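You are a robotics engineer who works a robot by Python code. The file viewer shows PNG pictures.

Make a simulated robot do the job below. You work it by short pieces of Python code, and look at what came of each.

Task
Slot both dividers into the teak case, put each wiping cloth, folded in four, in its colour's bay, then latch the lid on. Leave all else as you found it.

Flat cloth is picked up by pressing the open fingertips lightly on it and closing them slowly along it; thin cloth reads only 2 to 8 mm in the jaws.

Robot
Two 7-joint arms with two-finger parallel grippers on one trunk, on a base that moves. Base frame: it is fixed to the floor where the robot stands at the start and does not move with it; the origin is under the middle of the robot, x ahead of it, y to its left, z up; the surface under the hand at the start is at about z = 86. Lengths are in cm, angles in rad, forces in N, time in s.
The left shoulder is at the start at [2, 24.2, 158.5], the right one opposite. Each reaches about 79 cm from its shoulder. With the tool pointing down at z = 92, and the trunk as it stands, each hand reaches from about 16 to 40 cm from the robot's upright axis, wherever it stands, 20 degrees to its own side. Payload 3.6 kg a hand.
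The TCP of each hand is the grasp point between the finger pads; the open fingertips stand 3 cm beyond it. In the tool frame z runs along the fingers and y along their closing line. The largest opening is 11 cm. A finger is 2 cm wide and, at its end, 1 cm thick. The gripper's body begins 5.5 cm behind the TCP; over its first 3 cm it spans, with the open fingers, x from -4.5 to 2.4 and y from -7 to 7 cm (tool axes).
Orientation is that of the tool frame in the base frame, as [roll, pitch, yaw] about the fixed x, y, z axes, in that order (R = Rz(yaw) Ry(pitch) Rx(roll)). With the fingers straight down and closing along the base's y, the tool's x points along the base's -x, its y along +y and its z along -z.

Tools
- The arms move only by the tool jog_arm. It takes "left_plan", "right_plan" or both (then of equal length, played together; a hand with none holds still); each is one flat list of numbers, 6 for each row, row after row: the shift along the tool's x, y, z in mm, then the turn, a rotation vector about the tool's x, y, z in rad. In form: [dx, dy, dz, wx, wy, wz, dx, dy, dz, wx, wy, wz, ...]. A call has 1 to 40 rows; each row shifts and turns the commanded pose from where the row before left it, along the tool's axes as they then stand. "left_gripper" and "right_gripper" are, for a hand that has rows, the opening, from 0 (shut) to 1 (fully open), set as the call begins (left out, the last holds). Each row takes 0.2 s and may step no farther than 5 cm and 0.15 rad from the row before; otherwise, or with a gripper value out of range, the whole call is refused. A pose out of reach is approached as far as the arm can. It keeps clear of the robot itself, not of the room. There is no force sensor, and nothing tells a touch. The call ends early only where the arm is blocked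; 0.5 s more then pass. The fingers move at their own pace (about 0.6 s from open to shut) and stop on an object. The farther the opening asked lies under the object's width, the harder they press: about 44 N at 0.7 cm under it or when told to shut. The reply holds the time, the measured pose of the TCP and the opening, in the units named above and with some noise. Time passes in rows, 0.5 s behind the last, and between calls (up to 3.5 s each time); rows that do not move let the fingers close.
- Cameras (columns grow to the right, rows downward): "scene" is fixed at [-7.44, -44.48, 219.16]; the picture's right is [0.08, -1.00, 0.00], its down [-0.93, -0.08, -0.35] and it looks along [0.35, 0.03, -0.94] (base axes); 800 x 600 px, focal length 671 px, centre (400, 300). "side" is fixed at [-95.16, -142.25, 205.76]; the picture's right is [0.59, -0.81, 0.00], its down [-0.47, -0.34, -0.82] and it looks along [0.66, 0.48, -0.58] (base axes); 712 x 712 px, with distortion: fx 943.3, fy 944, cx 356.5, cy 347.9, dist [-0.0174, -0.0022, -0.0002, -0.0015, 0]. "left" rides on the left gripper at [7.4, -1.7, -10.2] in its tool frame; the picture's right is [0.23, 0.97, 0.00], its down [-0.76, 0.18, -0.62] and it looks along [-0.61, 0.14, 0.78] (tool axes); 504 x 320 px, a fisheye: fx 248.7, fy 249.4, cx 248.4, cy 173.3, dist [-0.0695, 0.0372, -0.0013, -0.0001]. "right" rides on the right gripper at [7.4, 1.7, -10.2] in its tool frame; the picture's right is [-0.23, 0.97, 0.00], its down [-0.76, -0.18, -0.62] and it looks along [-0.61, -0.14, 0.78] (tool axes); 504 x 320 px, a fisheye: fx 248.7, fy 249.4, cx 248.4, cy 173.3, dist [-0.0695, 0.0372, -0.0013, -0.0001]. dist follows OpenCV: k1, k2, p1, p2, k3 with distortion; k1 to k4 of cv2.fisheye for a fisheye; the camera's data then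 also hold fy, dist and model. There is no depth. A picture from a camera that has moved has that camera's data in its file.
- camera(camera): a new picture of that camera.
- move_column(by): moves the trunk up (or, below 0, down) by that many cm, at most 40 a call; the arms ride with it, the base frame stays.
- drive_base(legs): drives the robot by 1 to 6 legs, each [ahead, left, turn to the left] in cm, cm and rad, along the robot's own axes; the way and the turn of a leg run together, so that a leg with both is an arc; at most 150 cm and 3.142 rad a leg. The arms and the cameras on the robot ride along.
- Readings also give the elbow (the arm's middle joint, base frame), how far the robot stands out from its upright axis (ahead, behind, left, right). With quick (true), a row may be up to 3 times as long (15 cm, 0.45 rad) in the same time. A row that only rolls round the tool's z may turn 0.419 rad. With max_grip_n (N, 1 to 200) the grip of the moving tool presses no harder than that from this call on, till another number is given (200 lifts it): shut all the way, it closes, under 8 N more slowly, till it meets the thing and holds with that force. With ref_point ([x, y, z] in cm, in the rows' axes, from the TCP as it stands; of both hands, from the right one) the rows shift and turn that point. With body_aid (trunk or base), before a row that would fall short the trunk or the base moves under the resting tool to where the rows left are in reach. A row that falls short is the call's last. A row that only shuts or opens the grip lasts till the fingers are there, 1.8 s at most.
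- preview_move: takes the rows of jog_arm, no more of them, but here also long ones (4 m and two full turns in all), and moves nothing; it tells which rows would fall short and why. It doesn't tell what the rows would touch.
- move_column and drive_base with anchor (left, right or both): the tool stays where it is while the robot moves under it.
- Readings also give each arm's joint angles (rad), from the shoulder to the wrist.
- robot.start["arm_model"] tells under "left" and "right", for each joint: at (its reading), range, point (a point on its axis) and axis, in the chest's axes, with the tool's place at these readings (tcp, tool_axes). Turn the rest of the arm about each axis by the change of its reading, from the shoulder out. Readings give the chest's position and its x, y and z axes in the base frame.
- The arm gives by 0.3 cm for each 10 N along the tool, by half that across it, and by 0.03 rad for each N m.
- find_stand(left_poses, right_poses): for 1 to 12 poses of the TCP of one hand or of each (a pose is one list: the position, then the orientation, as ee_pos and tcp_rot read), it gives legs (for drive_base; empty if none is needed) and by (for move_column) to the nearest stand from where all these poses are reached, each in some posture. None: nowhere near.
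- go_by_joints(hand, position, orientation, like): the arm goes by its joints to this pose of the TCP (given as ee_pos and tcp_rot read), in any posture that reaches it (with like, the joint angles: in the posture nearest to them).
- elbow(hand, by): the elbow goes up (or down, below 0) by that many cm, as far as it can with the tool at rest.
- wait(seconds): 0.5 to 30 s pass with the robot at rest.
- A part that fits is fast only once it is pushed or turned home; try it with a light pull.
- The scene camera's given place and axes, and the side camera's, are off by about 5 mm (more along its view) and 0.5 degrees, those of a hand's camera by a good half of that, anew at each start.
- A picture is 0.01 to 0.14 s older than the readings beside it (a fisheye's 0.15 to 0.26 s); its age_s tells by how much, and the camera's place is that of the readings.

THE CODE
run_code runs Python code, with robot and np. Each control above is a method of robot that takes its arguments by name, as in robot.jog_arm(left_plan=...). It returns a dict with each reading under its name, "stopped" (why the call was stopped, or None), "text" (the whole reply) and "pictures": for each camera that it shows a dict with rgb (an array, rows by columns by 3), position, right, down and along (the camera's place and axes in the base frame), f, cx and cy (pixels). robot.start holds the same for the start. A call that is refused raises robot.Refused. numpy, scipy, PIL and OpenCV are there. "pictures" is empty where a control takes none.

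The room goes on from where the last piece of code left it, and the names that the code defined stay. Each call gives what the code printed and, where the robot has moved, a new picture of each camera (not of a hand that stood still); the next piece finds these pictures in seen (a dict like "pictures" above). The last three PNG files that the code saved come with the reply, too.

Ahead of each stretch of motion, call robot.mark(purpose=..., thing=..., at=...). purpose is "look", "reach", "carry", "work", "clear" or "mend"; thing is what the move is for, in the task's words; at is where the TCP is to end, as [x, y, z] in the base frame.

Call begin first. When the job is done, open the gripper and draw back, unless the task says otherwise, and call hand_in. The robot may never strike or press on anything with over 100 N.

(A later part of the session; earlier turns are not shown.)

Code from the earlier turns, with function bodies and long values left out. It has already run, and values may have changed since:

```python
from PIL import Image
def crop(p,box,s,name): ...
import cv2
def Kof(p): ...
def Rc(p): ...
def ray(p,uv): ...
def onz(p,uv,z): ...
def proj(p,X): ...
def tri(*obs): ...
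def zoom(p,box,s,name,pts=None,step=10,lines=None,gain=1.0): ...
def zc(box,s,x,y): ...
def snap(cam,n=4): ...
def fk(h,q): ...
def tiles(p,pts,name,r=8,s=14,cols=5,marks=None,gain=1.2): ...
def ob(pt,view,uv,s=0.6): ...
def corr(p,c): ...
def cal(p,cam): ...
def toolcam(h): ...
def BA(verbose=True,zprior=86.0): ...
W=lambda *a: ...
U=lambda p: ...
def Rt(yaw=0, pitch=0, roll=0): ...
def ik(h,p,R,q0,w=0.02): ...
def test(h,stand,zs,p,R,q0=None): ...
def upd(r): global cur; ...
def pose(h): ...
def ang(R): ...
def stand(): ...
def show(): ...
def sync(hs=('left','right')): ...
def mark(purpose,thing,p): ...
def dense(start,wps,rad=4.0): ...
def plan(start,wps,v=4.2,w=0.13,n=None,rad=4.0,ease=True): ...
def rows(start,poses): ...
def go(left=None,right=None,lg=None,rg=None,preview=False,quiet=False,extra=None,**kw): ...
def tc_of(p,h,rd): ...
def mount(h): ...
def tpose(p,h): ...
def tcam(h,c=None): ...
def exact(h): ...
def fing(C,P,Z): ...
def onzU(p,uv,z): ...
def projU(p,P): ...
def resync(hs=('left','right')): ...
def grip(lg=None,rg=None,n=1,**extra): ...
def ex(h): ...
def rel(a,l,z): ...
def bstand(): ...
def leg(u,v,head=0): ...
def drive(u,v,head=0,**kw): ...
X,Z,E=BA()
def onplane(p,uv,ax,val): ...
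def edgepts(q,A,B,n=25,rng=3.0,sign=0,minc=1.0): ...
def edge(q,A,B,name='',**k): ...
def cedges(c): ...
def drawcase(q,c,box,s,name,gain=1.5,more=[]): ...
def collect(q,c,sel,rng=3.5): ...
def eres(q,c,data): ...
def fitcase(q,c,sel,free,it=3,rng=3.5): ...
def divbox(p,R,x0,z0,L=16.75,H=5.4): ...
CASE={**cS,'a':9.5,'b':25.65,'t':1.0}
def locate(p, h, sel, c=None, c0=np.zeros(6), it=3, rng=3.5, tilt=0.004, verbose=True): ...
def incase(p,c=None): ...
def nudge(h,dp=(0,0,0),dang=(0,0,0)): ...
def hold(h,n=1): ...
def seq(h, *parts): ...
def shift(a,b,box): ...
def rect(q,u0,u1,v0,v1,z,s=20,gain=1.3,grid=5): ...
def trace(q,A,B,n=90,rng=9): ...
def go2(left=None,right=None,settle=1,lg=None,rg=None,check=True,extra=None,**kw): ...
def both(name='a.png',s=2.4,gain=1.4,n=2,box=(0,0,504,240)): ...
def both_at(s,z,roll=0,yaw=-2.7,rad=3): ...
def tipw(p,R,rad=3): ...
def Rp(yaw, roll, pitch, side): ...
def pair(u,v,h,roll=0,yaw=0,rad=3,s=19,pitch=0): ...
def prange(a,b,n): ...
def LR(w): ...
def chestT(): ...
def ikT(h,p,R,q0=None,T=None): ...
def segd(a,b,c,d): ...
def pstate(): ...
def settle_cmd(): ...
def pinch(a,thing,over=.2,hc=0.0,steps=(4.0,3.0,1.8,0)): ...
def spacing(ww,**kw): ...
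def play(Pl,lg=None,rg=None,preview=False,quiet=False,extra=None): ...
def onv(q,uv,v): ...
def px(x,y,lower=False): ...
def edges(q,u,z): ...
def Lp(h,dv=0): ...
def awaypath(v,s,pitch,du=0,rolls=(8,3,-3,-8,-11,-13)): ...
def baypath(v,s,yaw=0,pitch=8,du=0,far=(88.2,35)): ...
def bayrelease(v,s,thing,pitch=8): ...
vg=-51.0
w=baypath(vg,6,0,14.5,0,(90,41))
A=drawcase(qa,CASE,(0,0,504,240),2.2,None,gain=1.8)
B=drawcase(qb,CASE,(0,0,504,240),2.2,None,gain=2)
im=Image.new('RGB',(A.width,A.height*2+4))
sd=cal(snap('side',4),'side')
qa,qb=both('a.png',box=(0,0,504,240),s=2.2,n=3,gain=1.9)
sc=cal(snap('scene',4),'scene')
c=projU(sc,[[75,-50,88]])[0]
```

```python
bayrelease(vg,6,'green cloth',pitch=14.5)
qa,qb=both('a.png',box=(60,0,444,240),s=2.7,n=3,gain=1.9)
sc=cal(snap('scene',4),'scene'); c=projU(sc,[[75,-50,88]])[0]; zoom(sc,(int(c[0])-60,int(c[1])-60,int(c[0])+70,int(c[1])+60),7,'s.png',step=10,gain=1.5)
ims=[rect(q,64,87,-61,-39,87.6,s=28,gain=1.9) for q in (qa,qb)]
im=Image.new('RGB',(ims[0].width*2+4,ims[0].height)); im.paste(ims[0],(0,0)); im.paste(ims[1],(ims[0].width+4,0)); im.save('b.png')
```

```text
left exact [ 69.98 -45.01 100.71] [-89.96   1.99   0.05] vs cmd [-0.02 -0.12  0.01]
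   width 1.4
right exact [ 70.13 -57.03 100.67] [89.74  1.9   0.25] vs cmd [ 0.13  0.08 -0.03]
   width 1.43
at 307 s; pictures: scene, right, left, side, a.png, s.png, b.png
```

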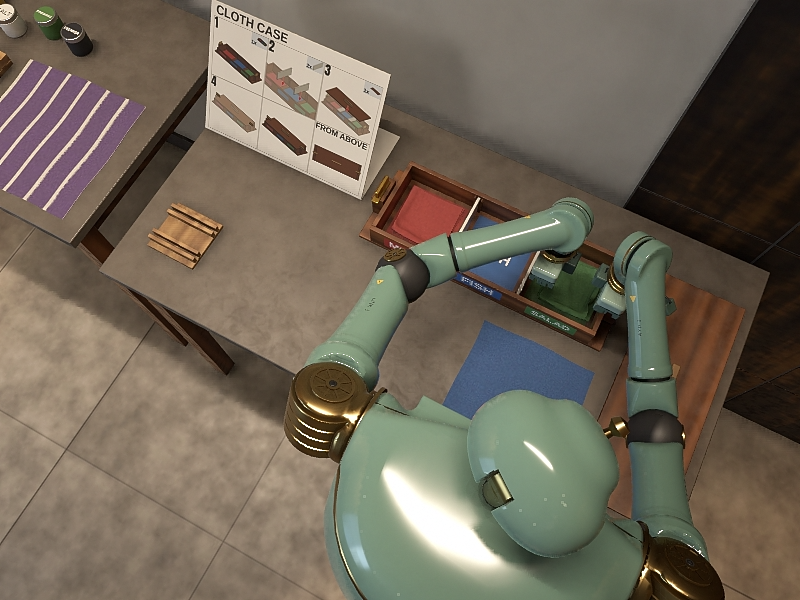

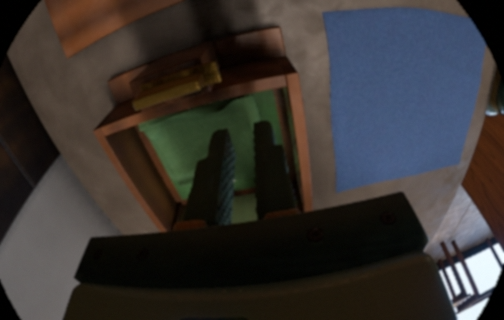

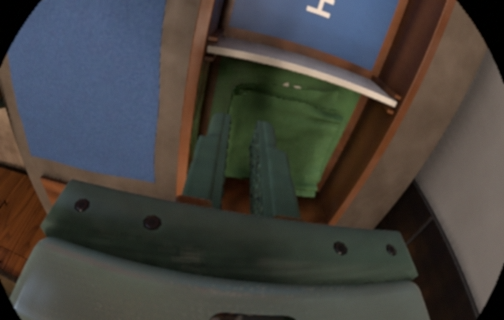

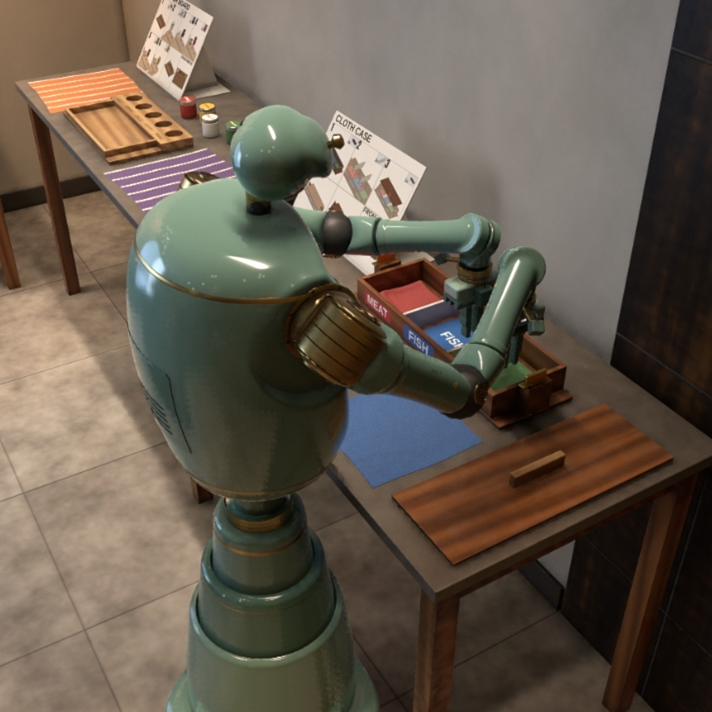

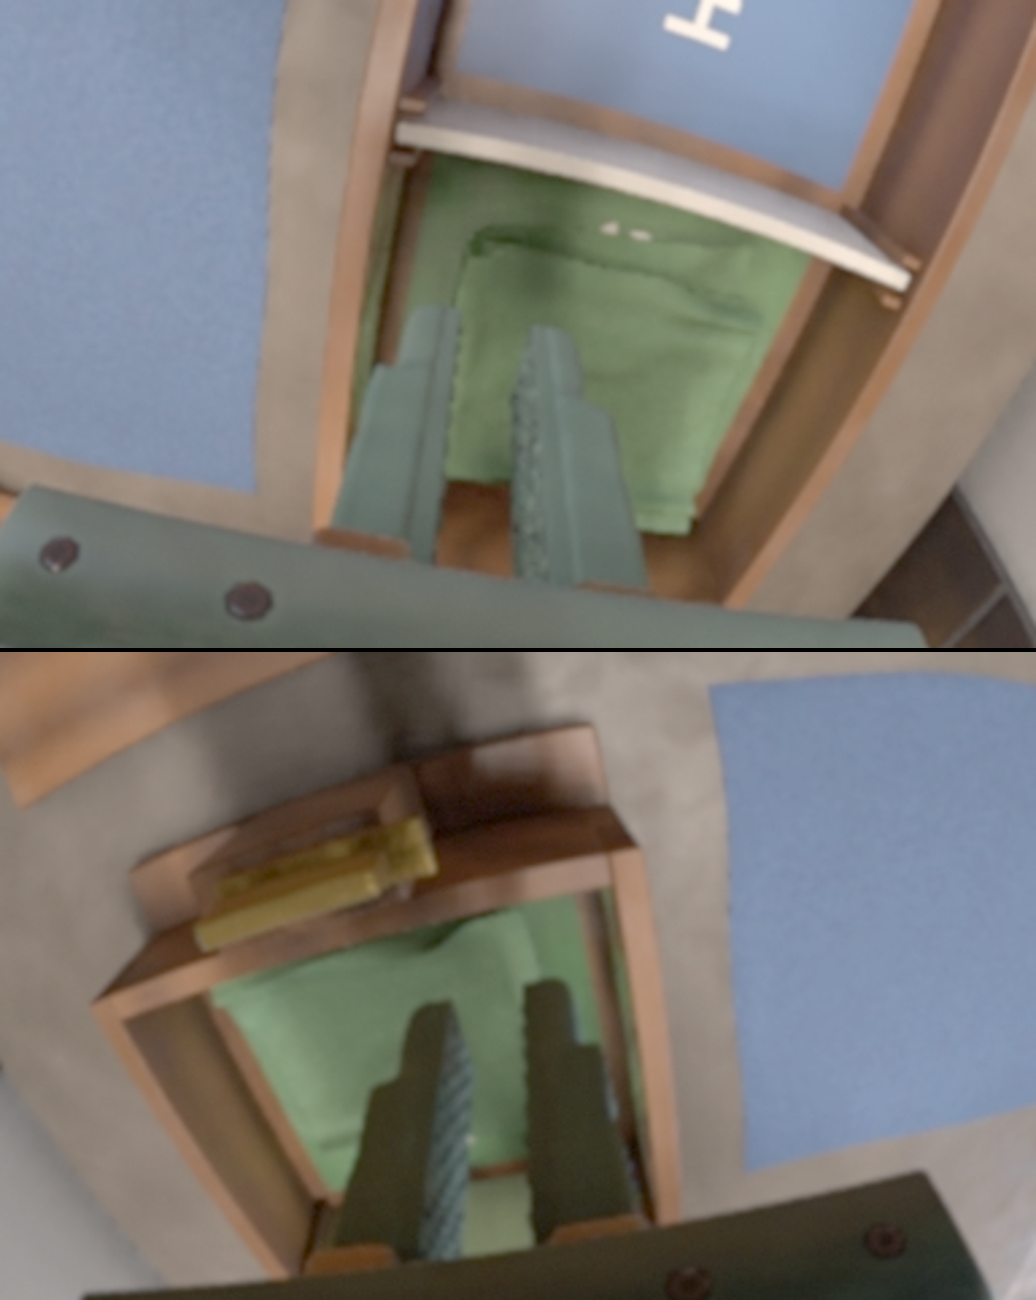

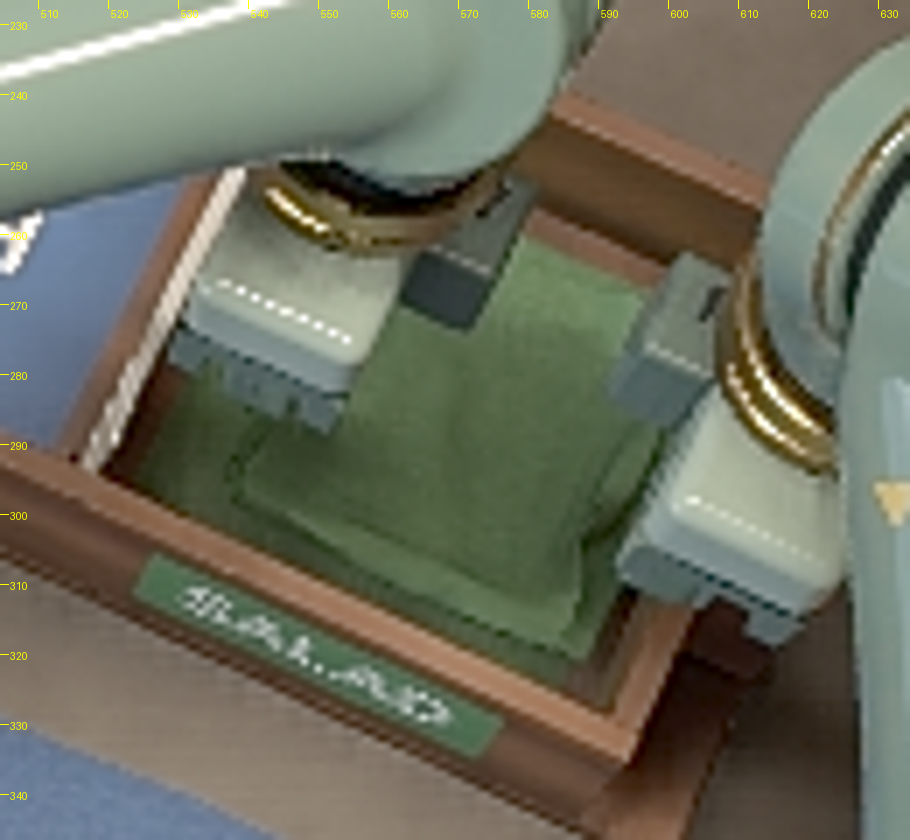

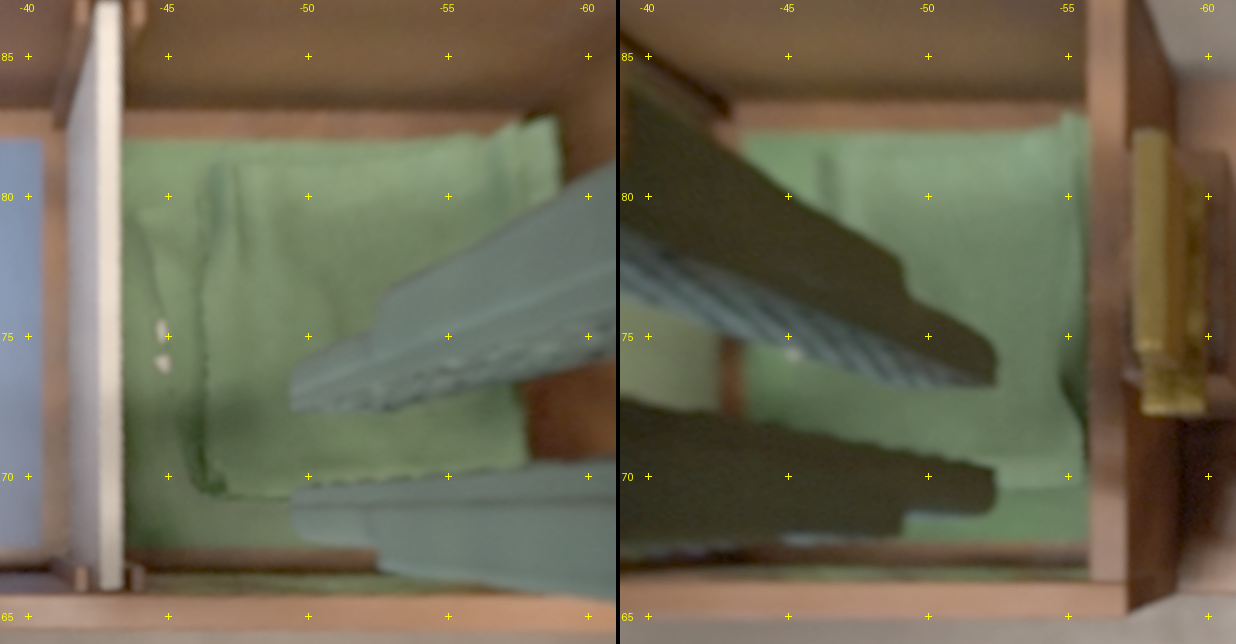

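```python
bb=((60,0),2.7)
P,e=tri((qa,zc(*bb,690,533)),(qb,zc(*bb,213,990-652))); print('green far right corner',U(P),np.round(e,1).tolist())
P,e=tri((sc,(585,318)),(qb,zc(*bb,522,912-652))); print('green near right corner',U(P),np.round(e,1).tolist())
for k in('bFL','bFR','bNR','bNL'): print(k,U(X[k]))
qa=cal(snap('left',4),'left'); qb=cal(snap('right',4),'right')
ims=[rect(q,33,64,-66,-35,85.9,s=20,gain=1.7) for q in (qa,qb)]
im=Image.new('RGB',(ims[0].width*2+4,ims[0].height)); im.paste(ims[0],(0,0)); im.paste(ims[1],(ims[0].width+4,0)); im.save('b.png')
def bedge(q,p0,p1,z=85.9):
    ts=np.linspace(0,1,400); P=np.array(p0)[None]*(1-ts[:,None])+np.array(p1)[None]*ts[:,None]
    uv=projU(q,np.c_[P,np.full(len(P),z)]).astype(np.float32)
    a=cv2.remap(q['rgb'],uv[None,:,0],uv[None,:,1],cv2.INTER_LINEAR)[0].astype(float); g=(a[:,2]-a[:,0])/(a.sum(1)+1)
    g=np.convolve(g,np.ones(15)/15,'same'); lo,hi=np.median(g[10:60]),np.median(g[-60:-10]); i=10+np.argmax(g[10:]>(lo+hi)/2); return P[i].round(2)
for q in (qa,qb):
    print('far',[bedge(q,(63.5,v_),(58.5,v_)) for v_ in (-41,-50,-60)])
    print('near',[bedge(q,(33.5,v_),(38.5,v_)) for v_ in (-41,-50,-60)])
    print('left',[bedge(q,(u_,-35.3),(u_,-40.3)) for u_ in (40,48.7,58)])
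    print('right',[bedge(q,(u_,-65.3),(u_,-60.3)) for u_ in (40,48.7,58)])
```

```text
green far right corner [ 81.37 -56.49  89.86] [[-0.6, -0.4], [-0.7, 0.4]]
green near right corner [ 69.63 -56.17  89.6 ] [[0.1, 0.5], [-0.6, 0.8]]
bFL [ 61.1  -37.59  85.89]
bFR [ 61.25 -62.74  85.88]
bNR [ 36.12 -62.8   85.88]
bNL [ 35.84 -37.83  85.88]
far [array([ 60.83, -41.  ]), array([ 61.31, -50.  ]), array([ 60.87, -60.  ])]
near [array([ 33.63, -41.  ]), array([ 35.94, -50.  ]), array([ 35.94, -60.  ])]
left [array([ 40.  , -37.71]), array([ 48.7 , -38.38]), array([ 58.  , -38.77])]
right [array([ 40.  , -62.89]), array([ 48.7 , -63.31]), array([ 58.  , -62.93])]
far [array([ 61.14, -41.  ]), array([ 61.61, -50.  ]), array([ 61.12, -60.  ])]
near [array([ 36.55, -41.  ]), array([ 36.52, -50.  ]), array([ 36.03, -60.  ])]
left [array([ 40.  , -38.18]), array([ 48.7 , -38.11]), array([ 58.  , -38.07])]
right [array([ 40.  , -64.02]), array([ 48.7 , -62.96]), array([ 58.  , -62.59])]
at 307 s; pictures: b.png
```

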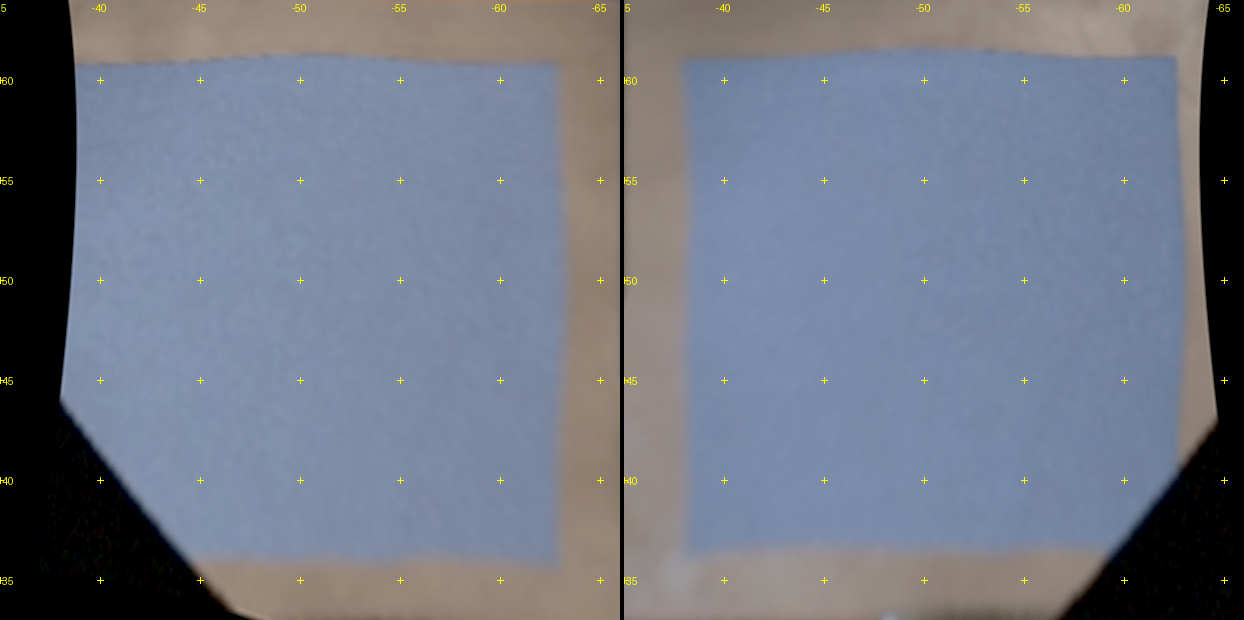

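```python
settle_cmd()
mark('work','green cloth',(75.5,-54.9,91))
go2(right=[tipw((75.4,-55.0,93.5),Rt(90,0,4),2),tipw((75.4,-54.9,87.8),Rt(90,0,0),0)],rg=7.0,v=2.2,settle=1)
gb=dict(u=48.65,v=-50.45,h=0,roll=0,yaw=-0.1,s=19.4,pitch=0)
mark('reach','blue cloth',pair(**gb)[0][0])
Lw,Rw=pair(**{**gb,'h':6})
go2(right=[tipw((75.2,-55.0,96.5),Rt(90,0,0),2.5),tipw((62,-58,96.5),Rt(90),4),Rw],left=[tipw((62,-43,97),Rt(-90),4),Lw],lg=5,v=3.6,settle=1)
sc=cal(snap('scene',5),'scene'); c=projU(sc,[[75,-50,88]])[0]; zoom(sc,(int(c[0])-60,int(c[1])-60,int(c[0])+70,int(c[1])+60),7,'s.png',step=10,gain=1.5)
sd=cal(snap('side',5),'side'); c=projU(sd,[[75,-50,90]])[0]; zoom(sd,(int(c[0])-70,int(c[1])-60,int(c[0])+60,int(c[1])+60),7,'t.png',step=10,gain=1.6)
qa,qb=both('a.png',box=(0,0,504,240),s=2.2,n=3,gain=1.7)
```

```text
right exact [ 75.37 -54.89  91.01] [90.2  -0.09 -0.18] vs cmd [-0.03  0.01  0.01]
   width 6.96
left exact [ 48.66 -40.52  95.13] [-89.93   0.04  -0.13] vs cmd [-0.01  0.23 -0.07]
   width 4.97
right exact [ 48.51 -60.33  95.56] [90.21  0.01 -0.14] vs cmd [-0.12 -0.18  0.36]
   width 6.96
at 312 s; pictures: scene, right, left, side, s.png, t.png, a.png
```

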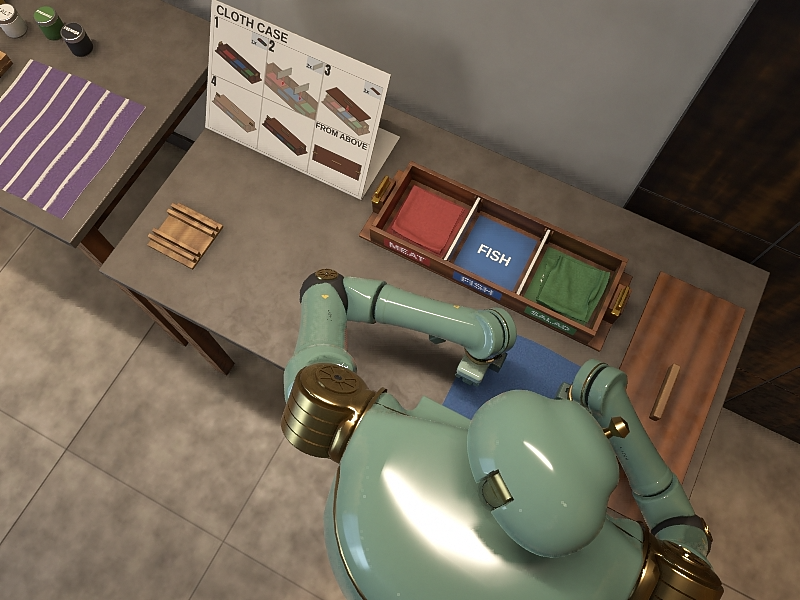

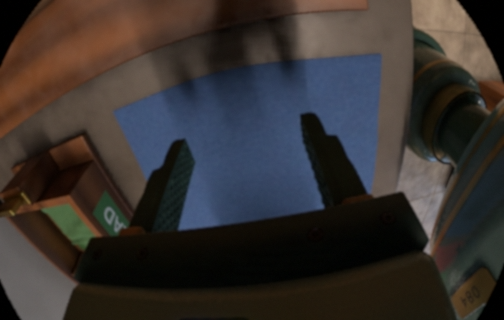

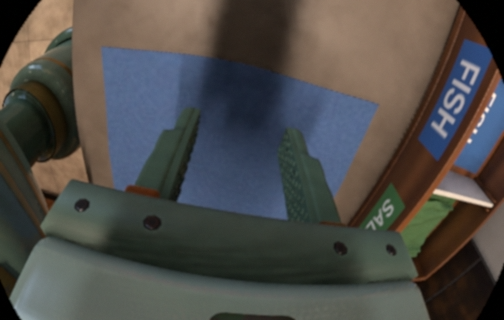

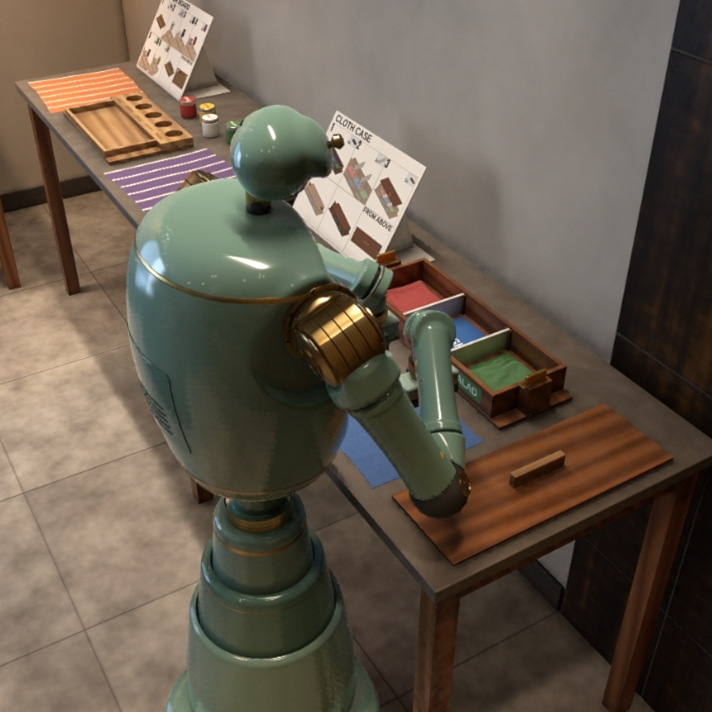

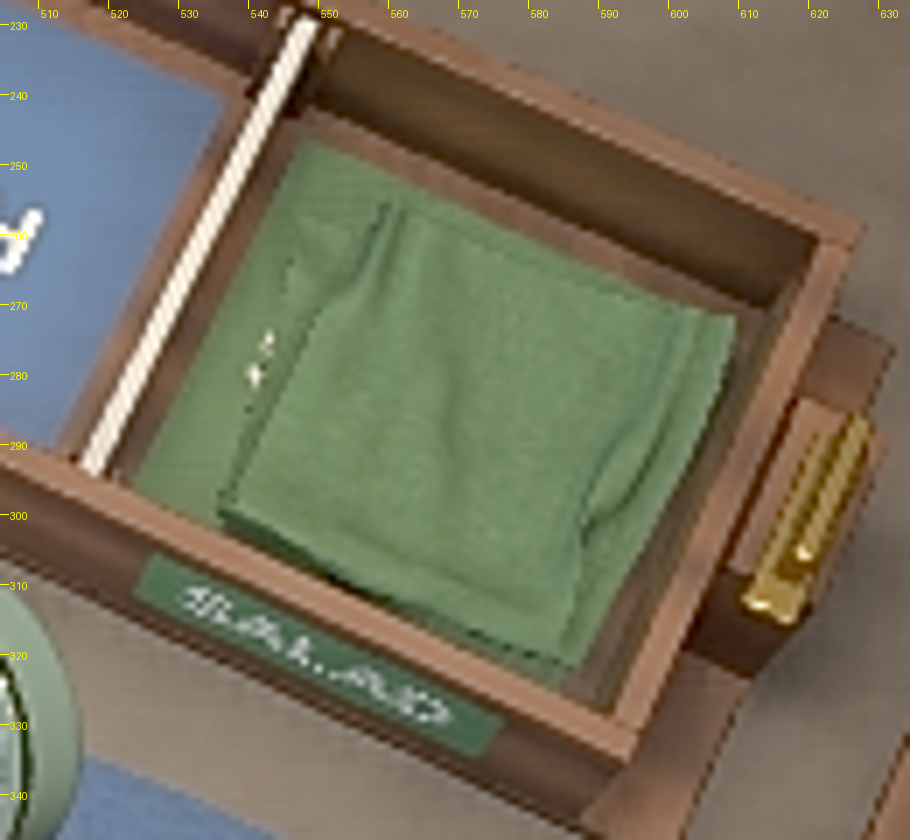

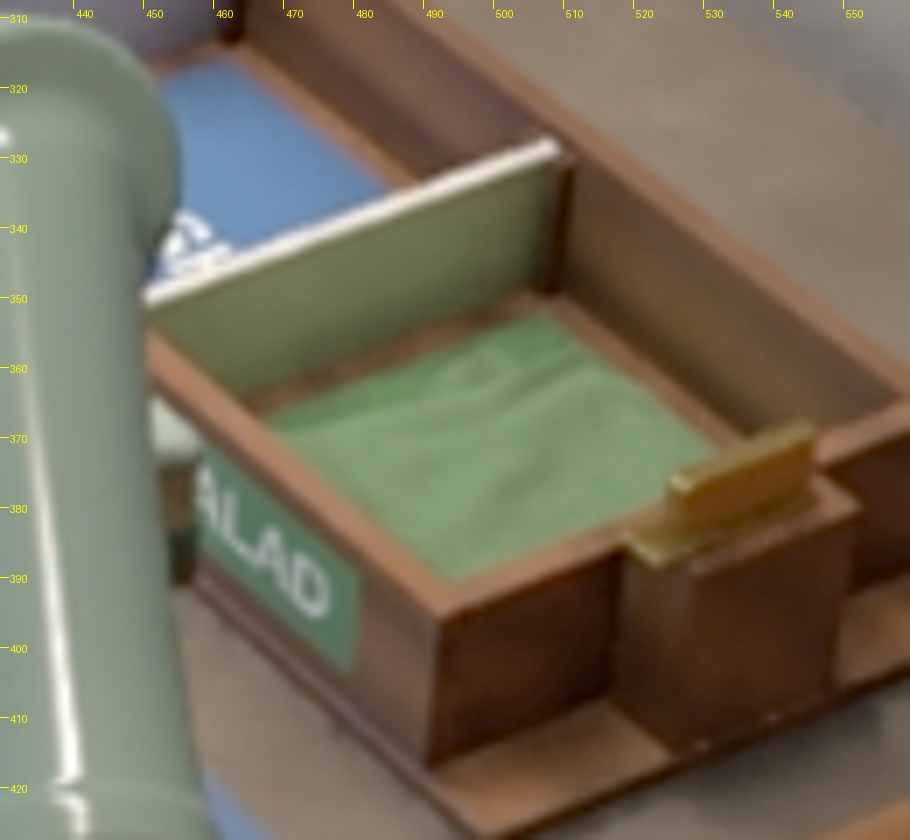

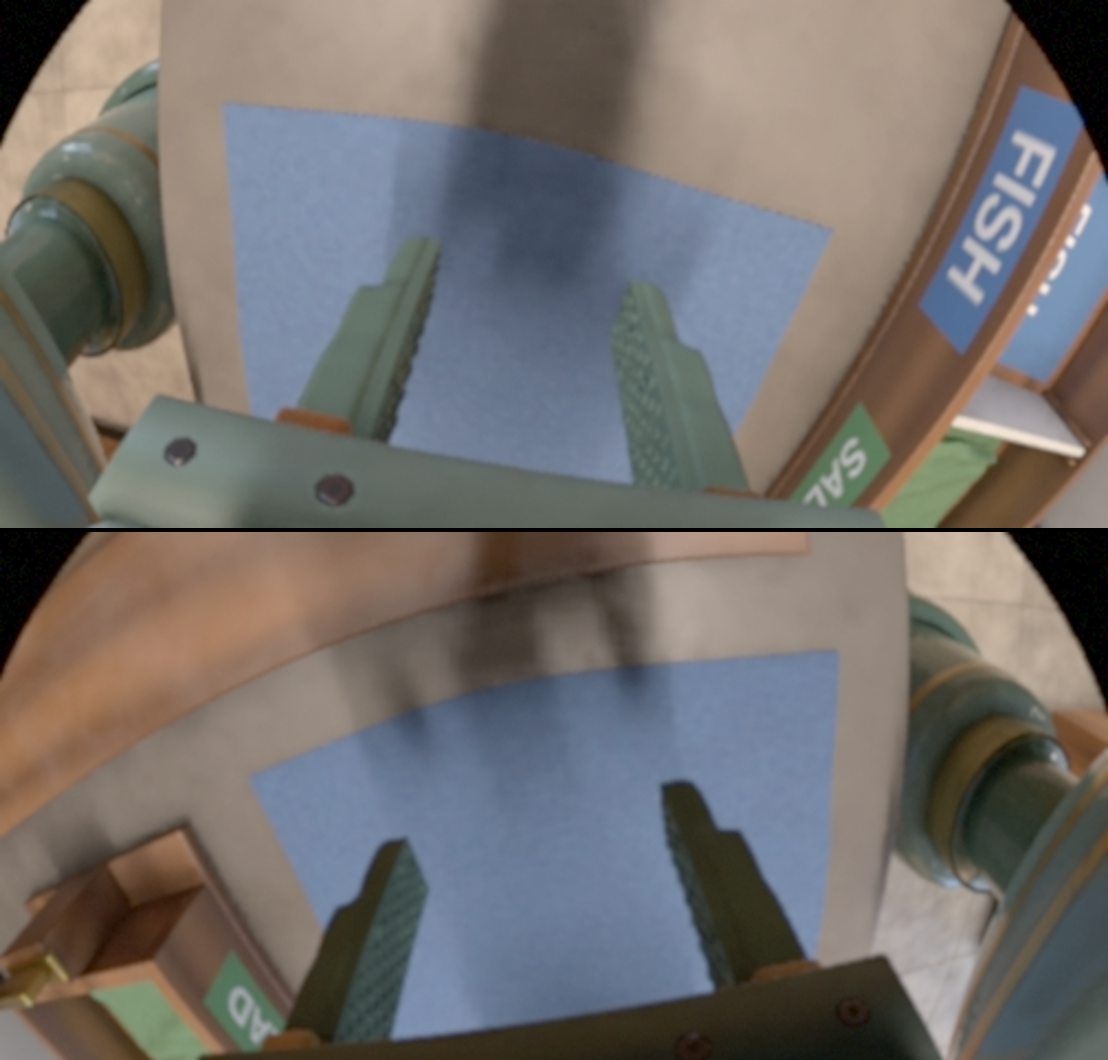

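```python
bb=((0,0),2.2)
NL,FL=[onzU(qa,zc(*bb,*p),85.9) for p in((224,103),(832,231))]
FR,NR=[onzU(qb,zc(*bb,p[0],p[1]-532),85.9) for p in((250,776),(838,651))]
print(NL,FL,FR,NR); show()
mL,mR=(NL+FL)/2,(NR+FR)/2
gb=dict(u=(mL[0]+mR[0])/2+.05,v=(mL[1]+mR[1])/2-.1,h=0,roll=0,yaw=-np.degrees(np.arctan2(mL[0]-mR[0],mL[1]-mR[1])),s=19.4,pitch=0); print(gb)
assert abs(gb['u']-48.65)<.5
settle_cmd()
pinch(gb,'blue cloth',hc=-.05)
qa,qb=both('a.png',box=(60,20,444,240),s=2.6,n=2,gain=1.7)
```

```text
[ 35.86 -37.85  85.9 ] [ 60.68 -37.9   85.9 ] [ 60.82 -62.79  85.9 ] [ 35.98 -62.78  85.9 ]
left [ 48.66 -40.64  95.38] [-89.98   0.11  -0.15] w 4.97 q [ 0.82  0.55 -1.31  2.15  1.66 -2.19  0.64] elb [ 42.78 -12.13 110.98]
right [ 48.58 -60.21  95.58] [90.29 -0.   -0.15] w 6.96 q [ 0.43  0.35 -0.87  2.16  2.41  2.87  1.37] elb [ 35.03 -83.08 103.28]
chest [ 20.9  -50.42 130.63] head 0.01 t 311.6
{'u': np.float64(48.38458992999687), 'v': np.float64(-50.4312161549425), 'h': 0, 'roll': 0, 'yaw': np.float64(0.2925567702387636), 's': 19.4, 'pitch': 0}
left exact [ 48.41 -40.74  89.85] [-89.97   0.    -0.11] vs cmd [ 0.07 -0.01  0.  ]
   width 4.97
right exact [ 48.43 -60.1   89.58] [90.21 -0.06 -0.16] vs cmd [-0.    0.03 -0.27]
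   width 4.93
left exact [ 48.23 -40.83  89.11] [-89.94  -0.04  -0.09] vs cmd [-0.1  -0.1   0.16]
   width 4.98
right exact [ 48.48 -60.19  88.95] [90.13  0.05 -0.12] vs cmd [ 0.04 -0.06  0.  ]
   width 4.93
left exact [ 48.27 -40.95  89.09] [-89.7   -0.12  -0.04] vs cmd [-0.06 -0.22  0.14]
right exact [ 48.5  -60.07  89.13] [90.12  0.16 -0.05] vs cmd [0.06 0.06 0.18]
0.26 0.2 316.6
at 317 s; pictures: scene, right, left, side, a.png
```

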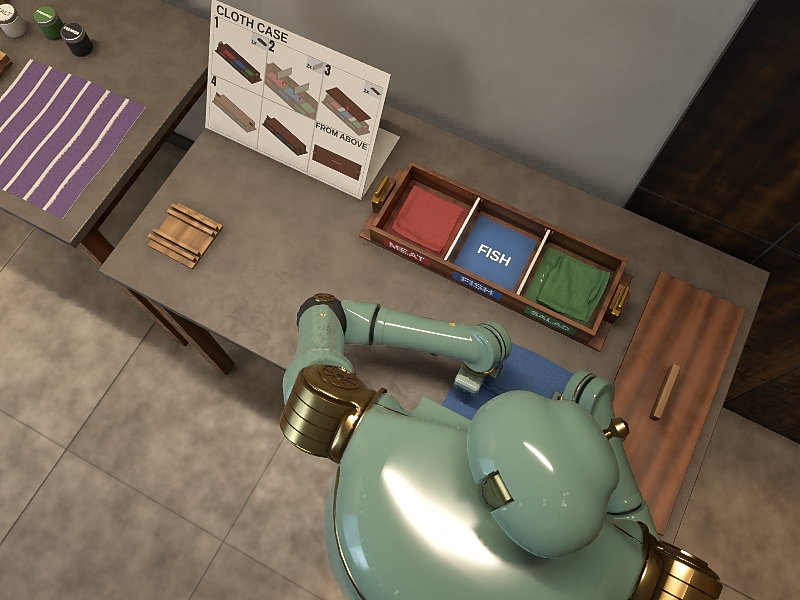

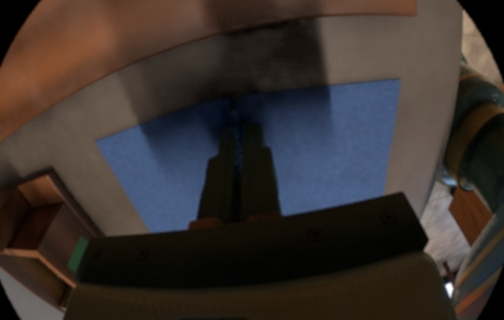

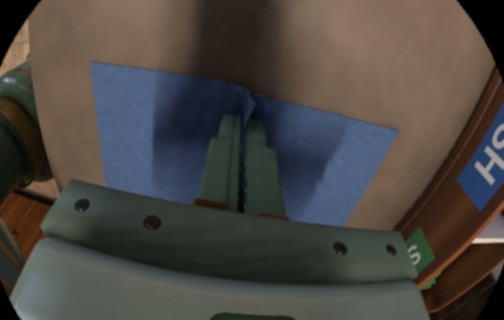

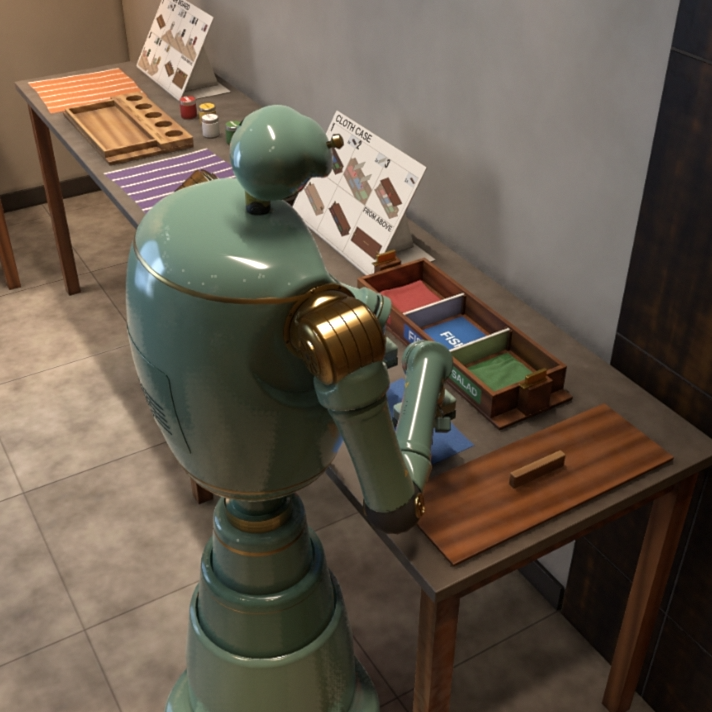

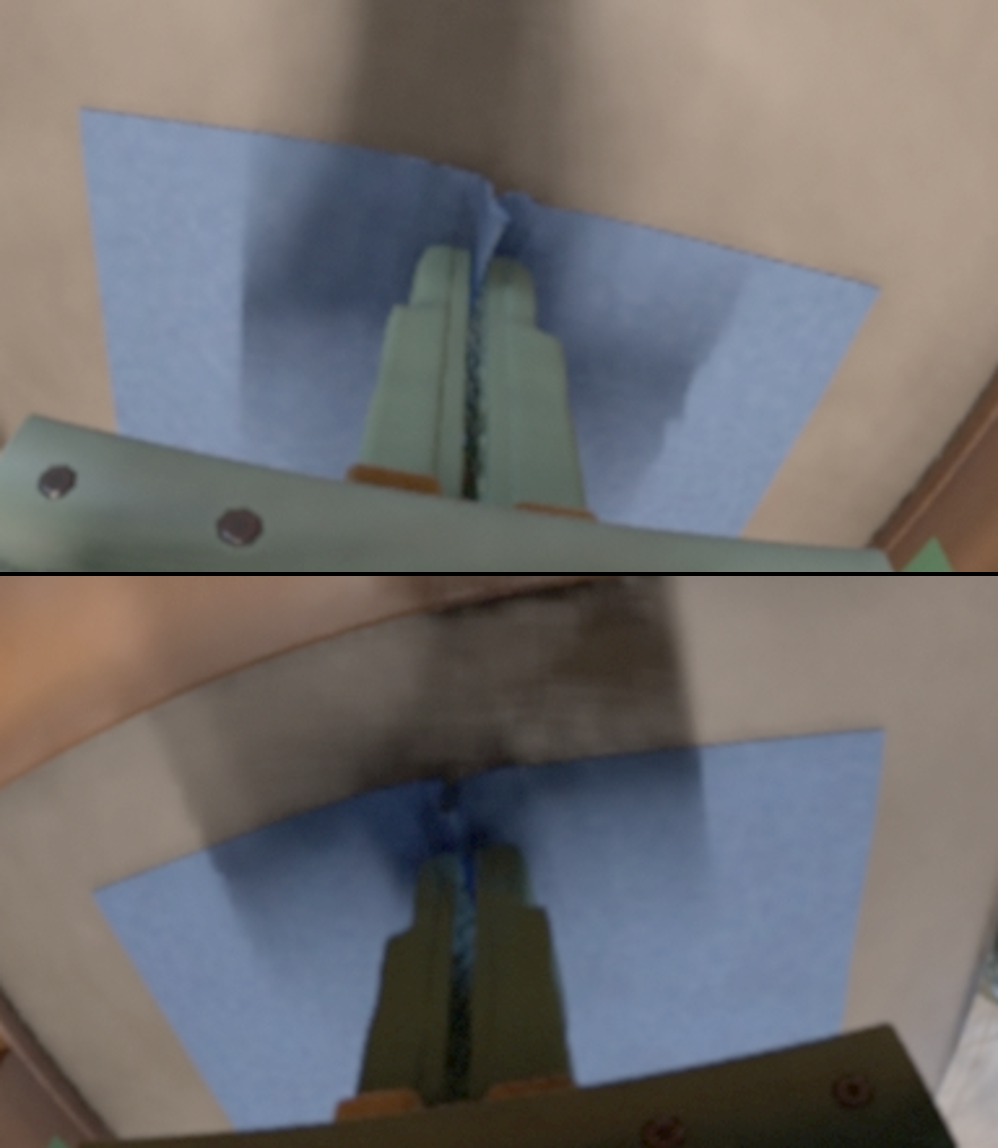

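```python
show()
g1={**gb,'u':52,'h':8.2,'s':19.6}; g2={**gb,'u':62.3,'h':12.6,'yaw':0,'s':19.6}
mark('work','blue cloth',pair(**g2)[0][0])
go2(**LR([pair(**g1),pair(**g2)]),v=2.4,settle=2); show()
qa,qb=both('a.png',box=(130,20,380,200),s=3.2,n=3,gain=1.9)
for a_ in [pair(50.6,gb['v'],1.3,roll=28,s=19.6)]:
    for h,i in(('left',0),('right',1)):
        q,e,el=ikT(h,a_[i][0],a_[i][1]); print(h,np.round(q,2),np.round(e,2),el[3].round(1))
```

```text
left [ 48.21 -40.81  89.1 ] [-89.63  -0.     0.03] w 0.26 q [ 0.66  0.52 -1.28  2.02  1.41 -2.06  0.45] elb [ 39.6  -13.25 107.91]
right [ 48.49 -60.08  89.21] [90.06  0.23  0.15] w 0.2 q [ 0.19  0.24 -0.73  2.01  2.43  2.52  1.39] elb [ 28.59 -79.99 100.35]
chest [ 20.78 -50.51 130.7 ] head 0.01 t 316.6
left exact [ 62.36 -40.74 101.93] [-89.63  -0.19   0.05] vs cmd [ 0.06 -0.11  0.13]
   width 0.26
right exact [ 62.34 -60.26 101.92] [90.15  0.11 -0.03] vs cmd [ 0.04 -0.02  0.12]
   width 0.2
left [ 62.55 -40.79 101.88] [-89.8   -0.17  -0.09] w 0.26 q [ 1.07  0.42 -1.16  1.73  1.9  -2.25  0.39] elb [ 48.26 -15.97 115.99]
right [ 62.35 -60.12 101.91] [90.06  0.17  0.03] w 0.2 q [ 0.8   0.25 -0.77  1.74  2.59  2.86  1.21] elb [ 44.87 -80.21 109.25]
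chest [ 20.84 -50.5  130.73] head 0.01 t 319.3
left [ 0.71  0.58 -1.59  2.19  0.8  -1.97  0.66] 0.0 [ 39.5 -11.7 108.5]
right [ 0.1   0.4  -0.95  2.19  2.35  1.97  1.91] 0.0 [ 25.7 -84.6 101. ]
at 320 s; pictures: scene, right, left, side, a.png
```

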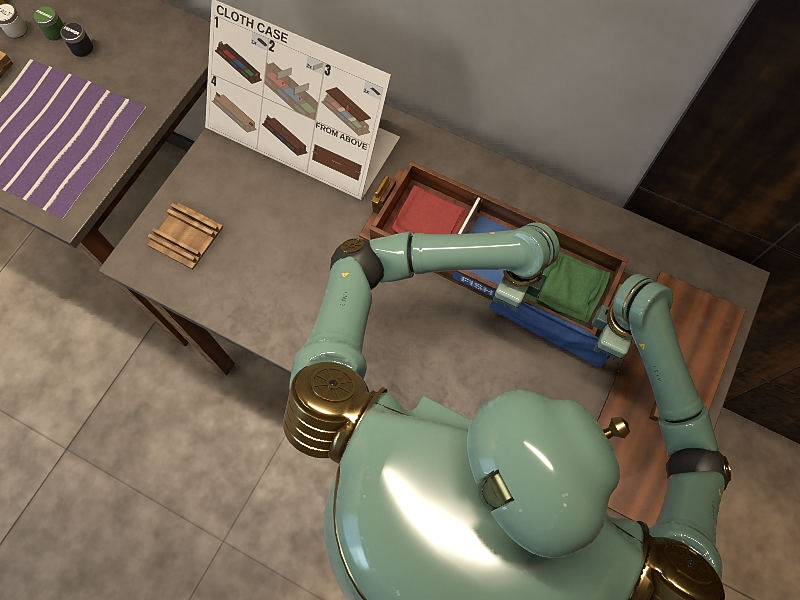

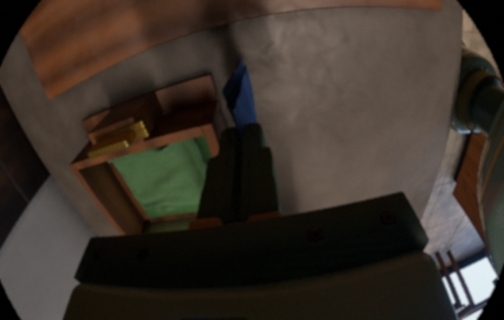

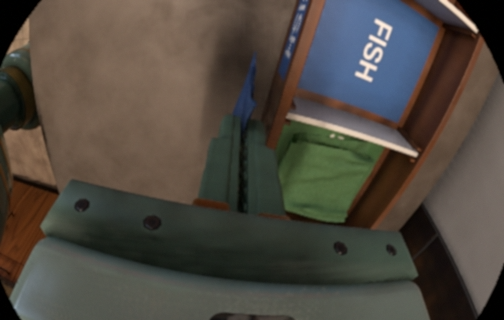

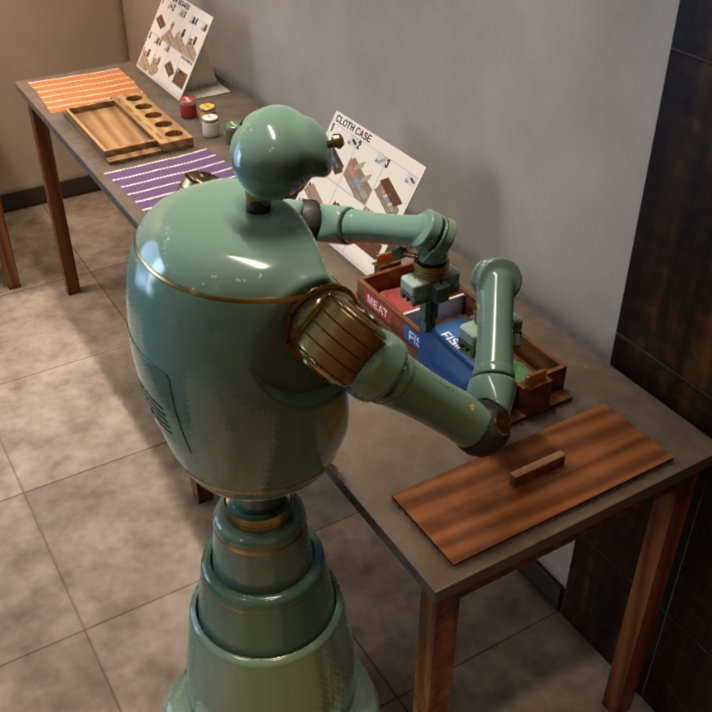

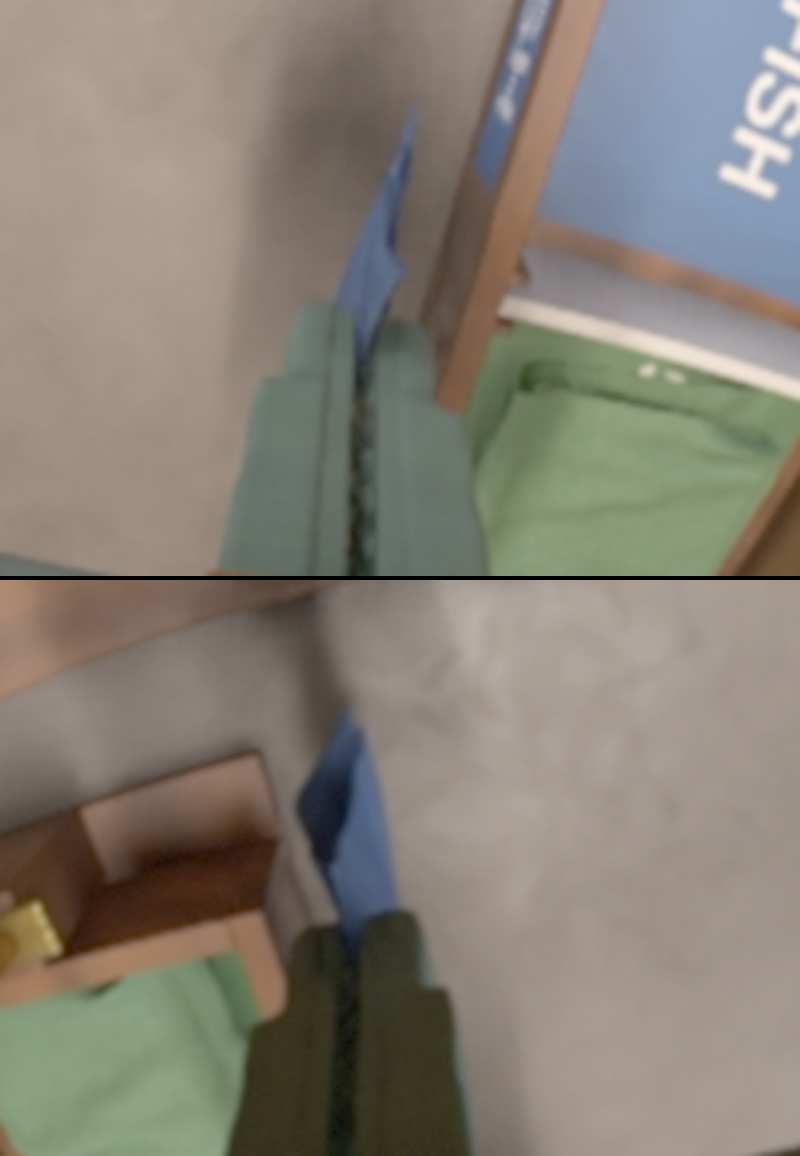

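```python
vb=gb['v']
K=[(62.8,10.7,2,1.0),(61.3,9.7,6,1.5),(58.6,8.4,13,3),(51.2,1.3,32,0)]
w=[pair(u_,vb,h_,roll=r_,s=19.6,rad=rad_) for u_,h_,r_,rad_ in K]
mark('work','blue cloth',w[-1][0][0])
go2(**LR(w),v=1.4,settle=1); show()
qa,qb=both('a.png',box=(60,20,444,240),s=2.6,n=2,gain=1.8)
```

```text
left exact [ 49.4  -40.61  90.19] [-90.01   0.18 -31.73] vs cmd [-0.11  0.02  0.17]
   width 0.26
right exact [ 49.48 -60.32  90.11] [90.25  0.39 32.15] vs cmd [-0.03 -0.09  0.09]
   width 0.2
left [ 49.42 -40.72  90.19] [-89.98   0.17 -31.72] w 0.26 q [ 0.56  0.57 -1.46  2.19  0.65 -1.97  0.56] elb [ 36.15 -11.81 106.06]
right [ 49.61 -60.21  90.11] [90.4   0.29 32.12] w 0.2 q [-0.07  0.29 -0.79  2.19  2.28  1.81  1.81] elb [ 20.69 -81.73 100.14]
chest [ 20.8  -50.5  130.68] head 0.01 t 323.9
at 324 s; pictures: scene, right, left, side, a.png
```

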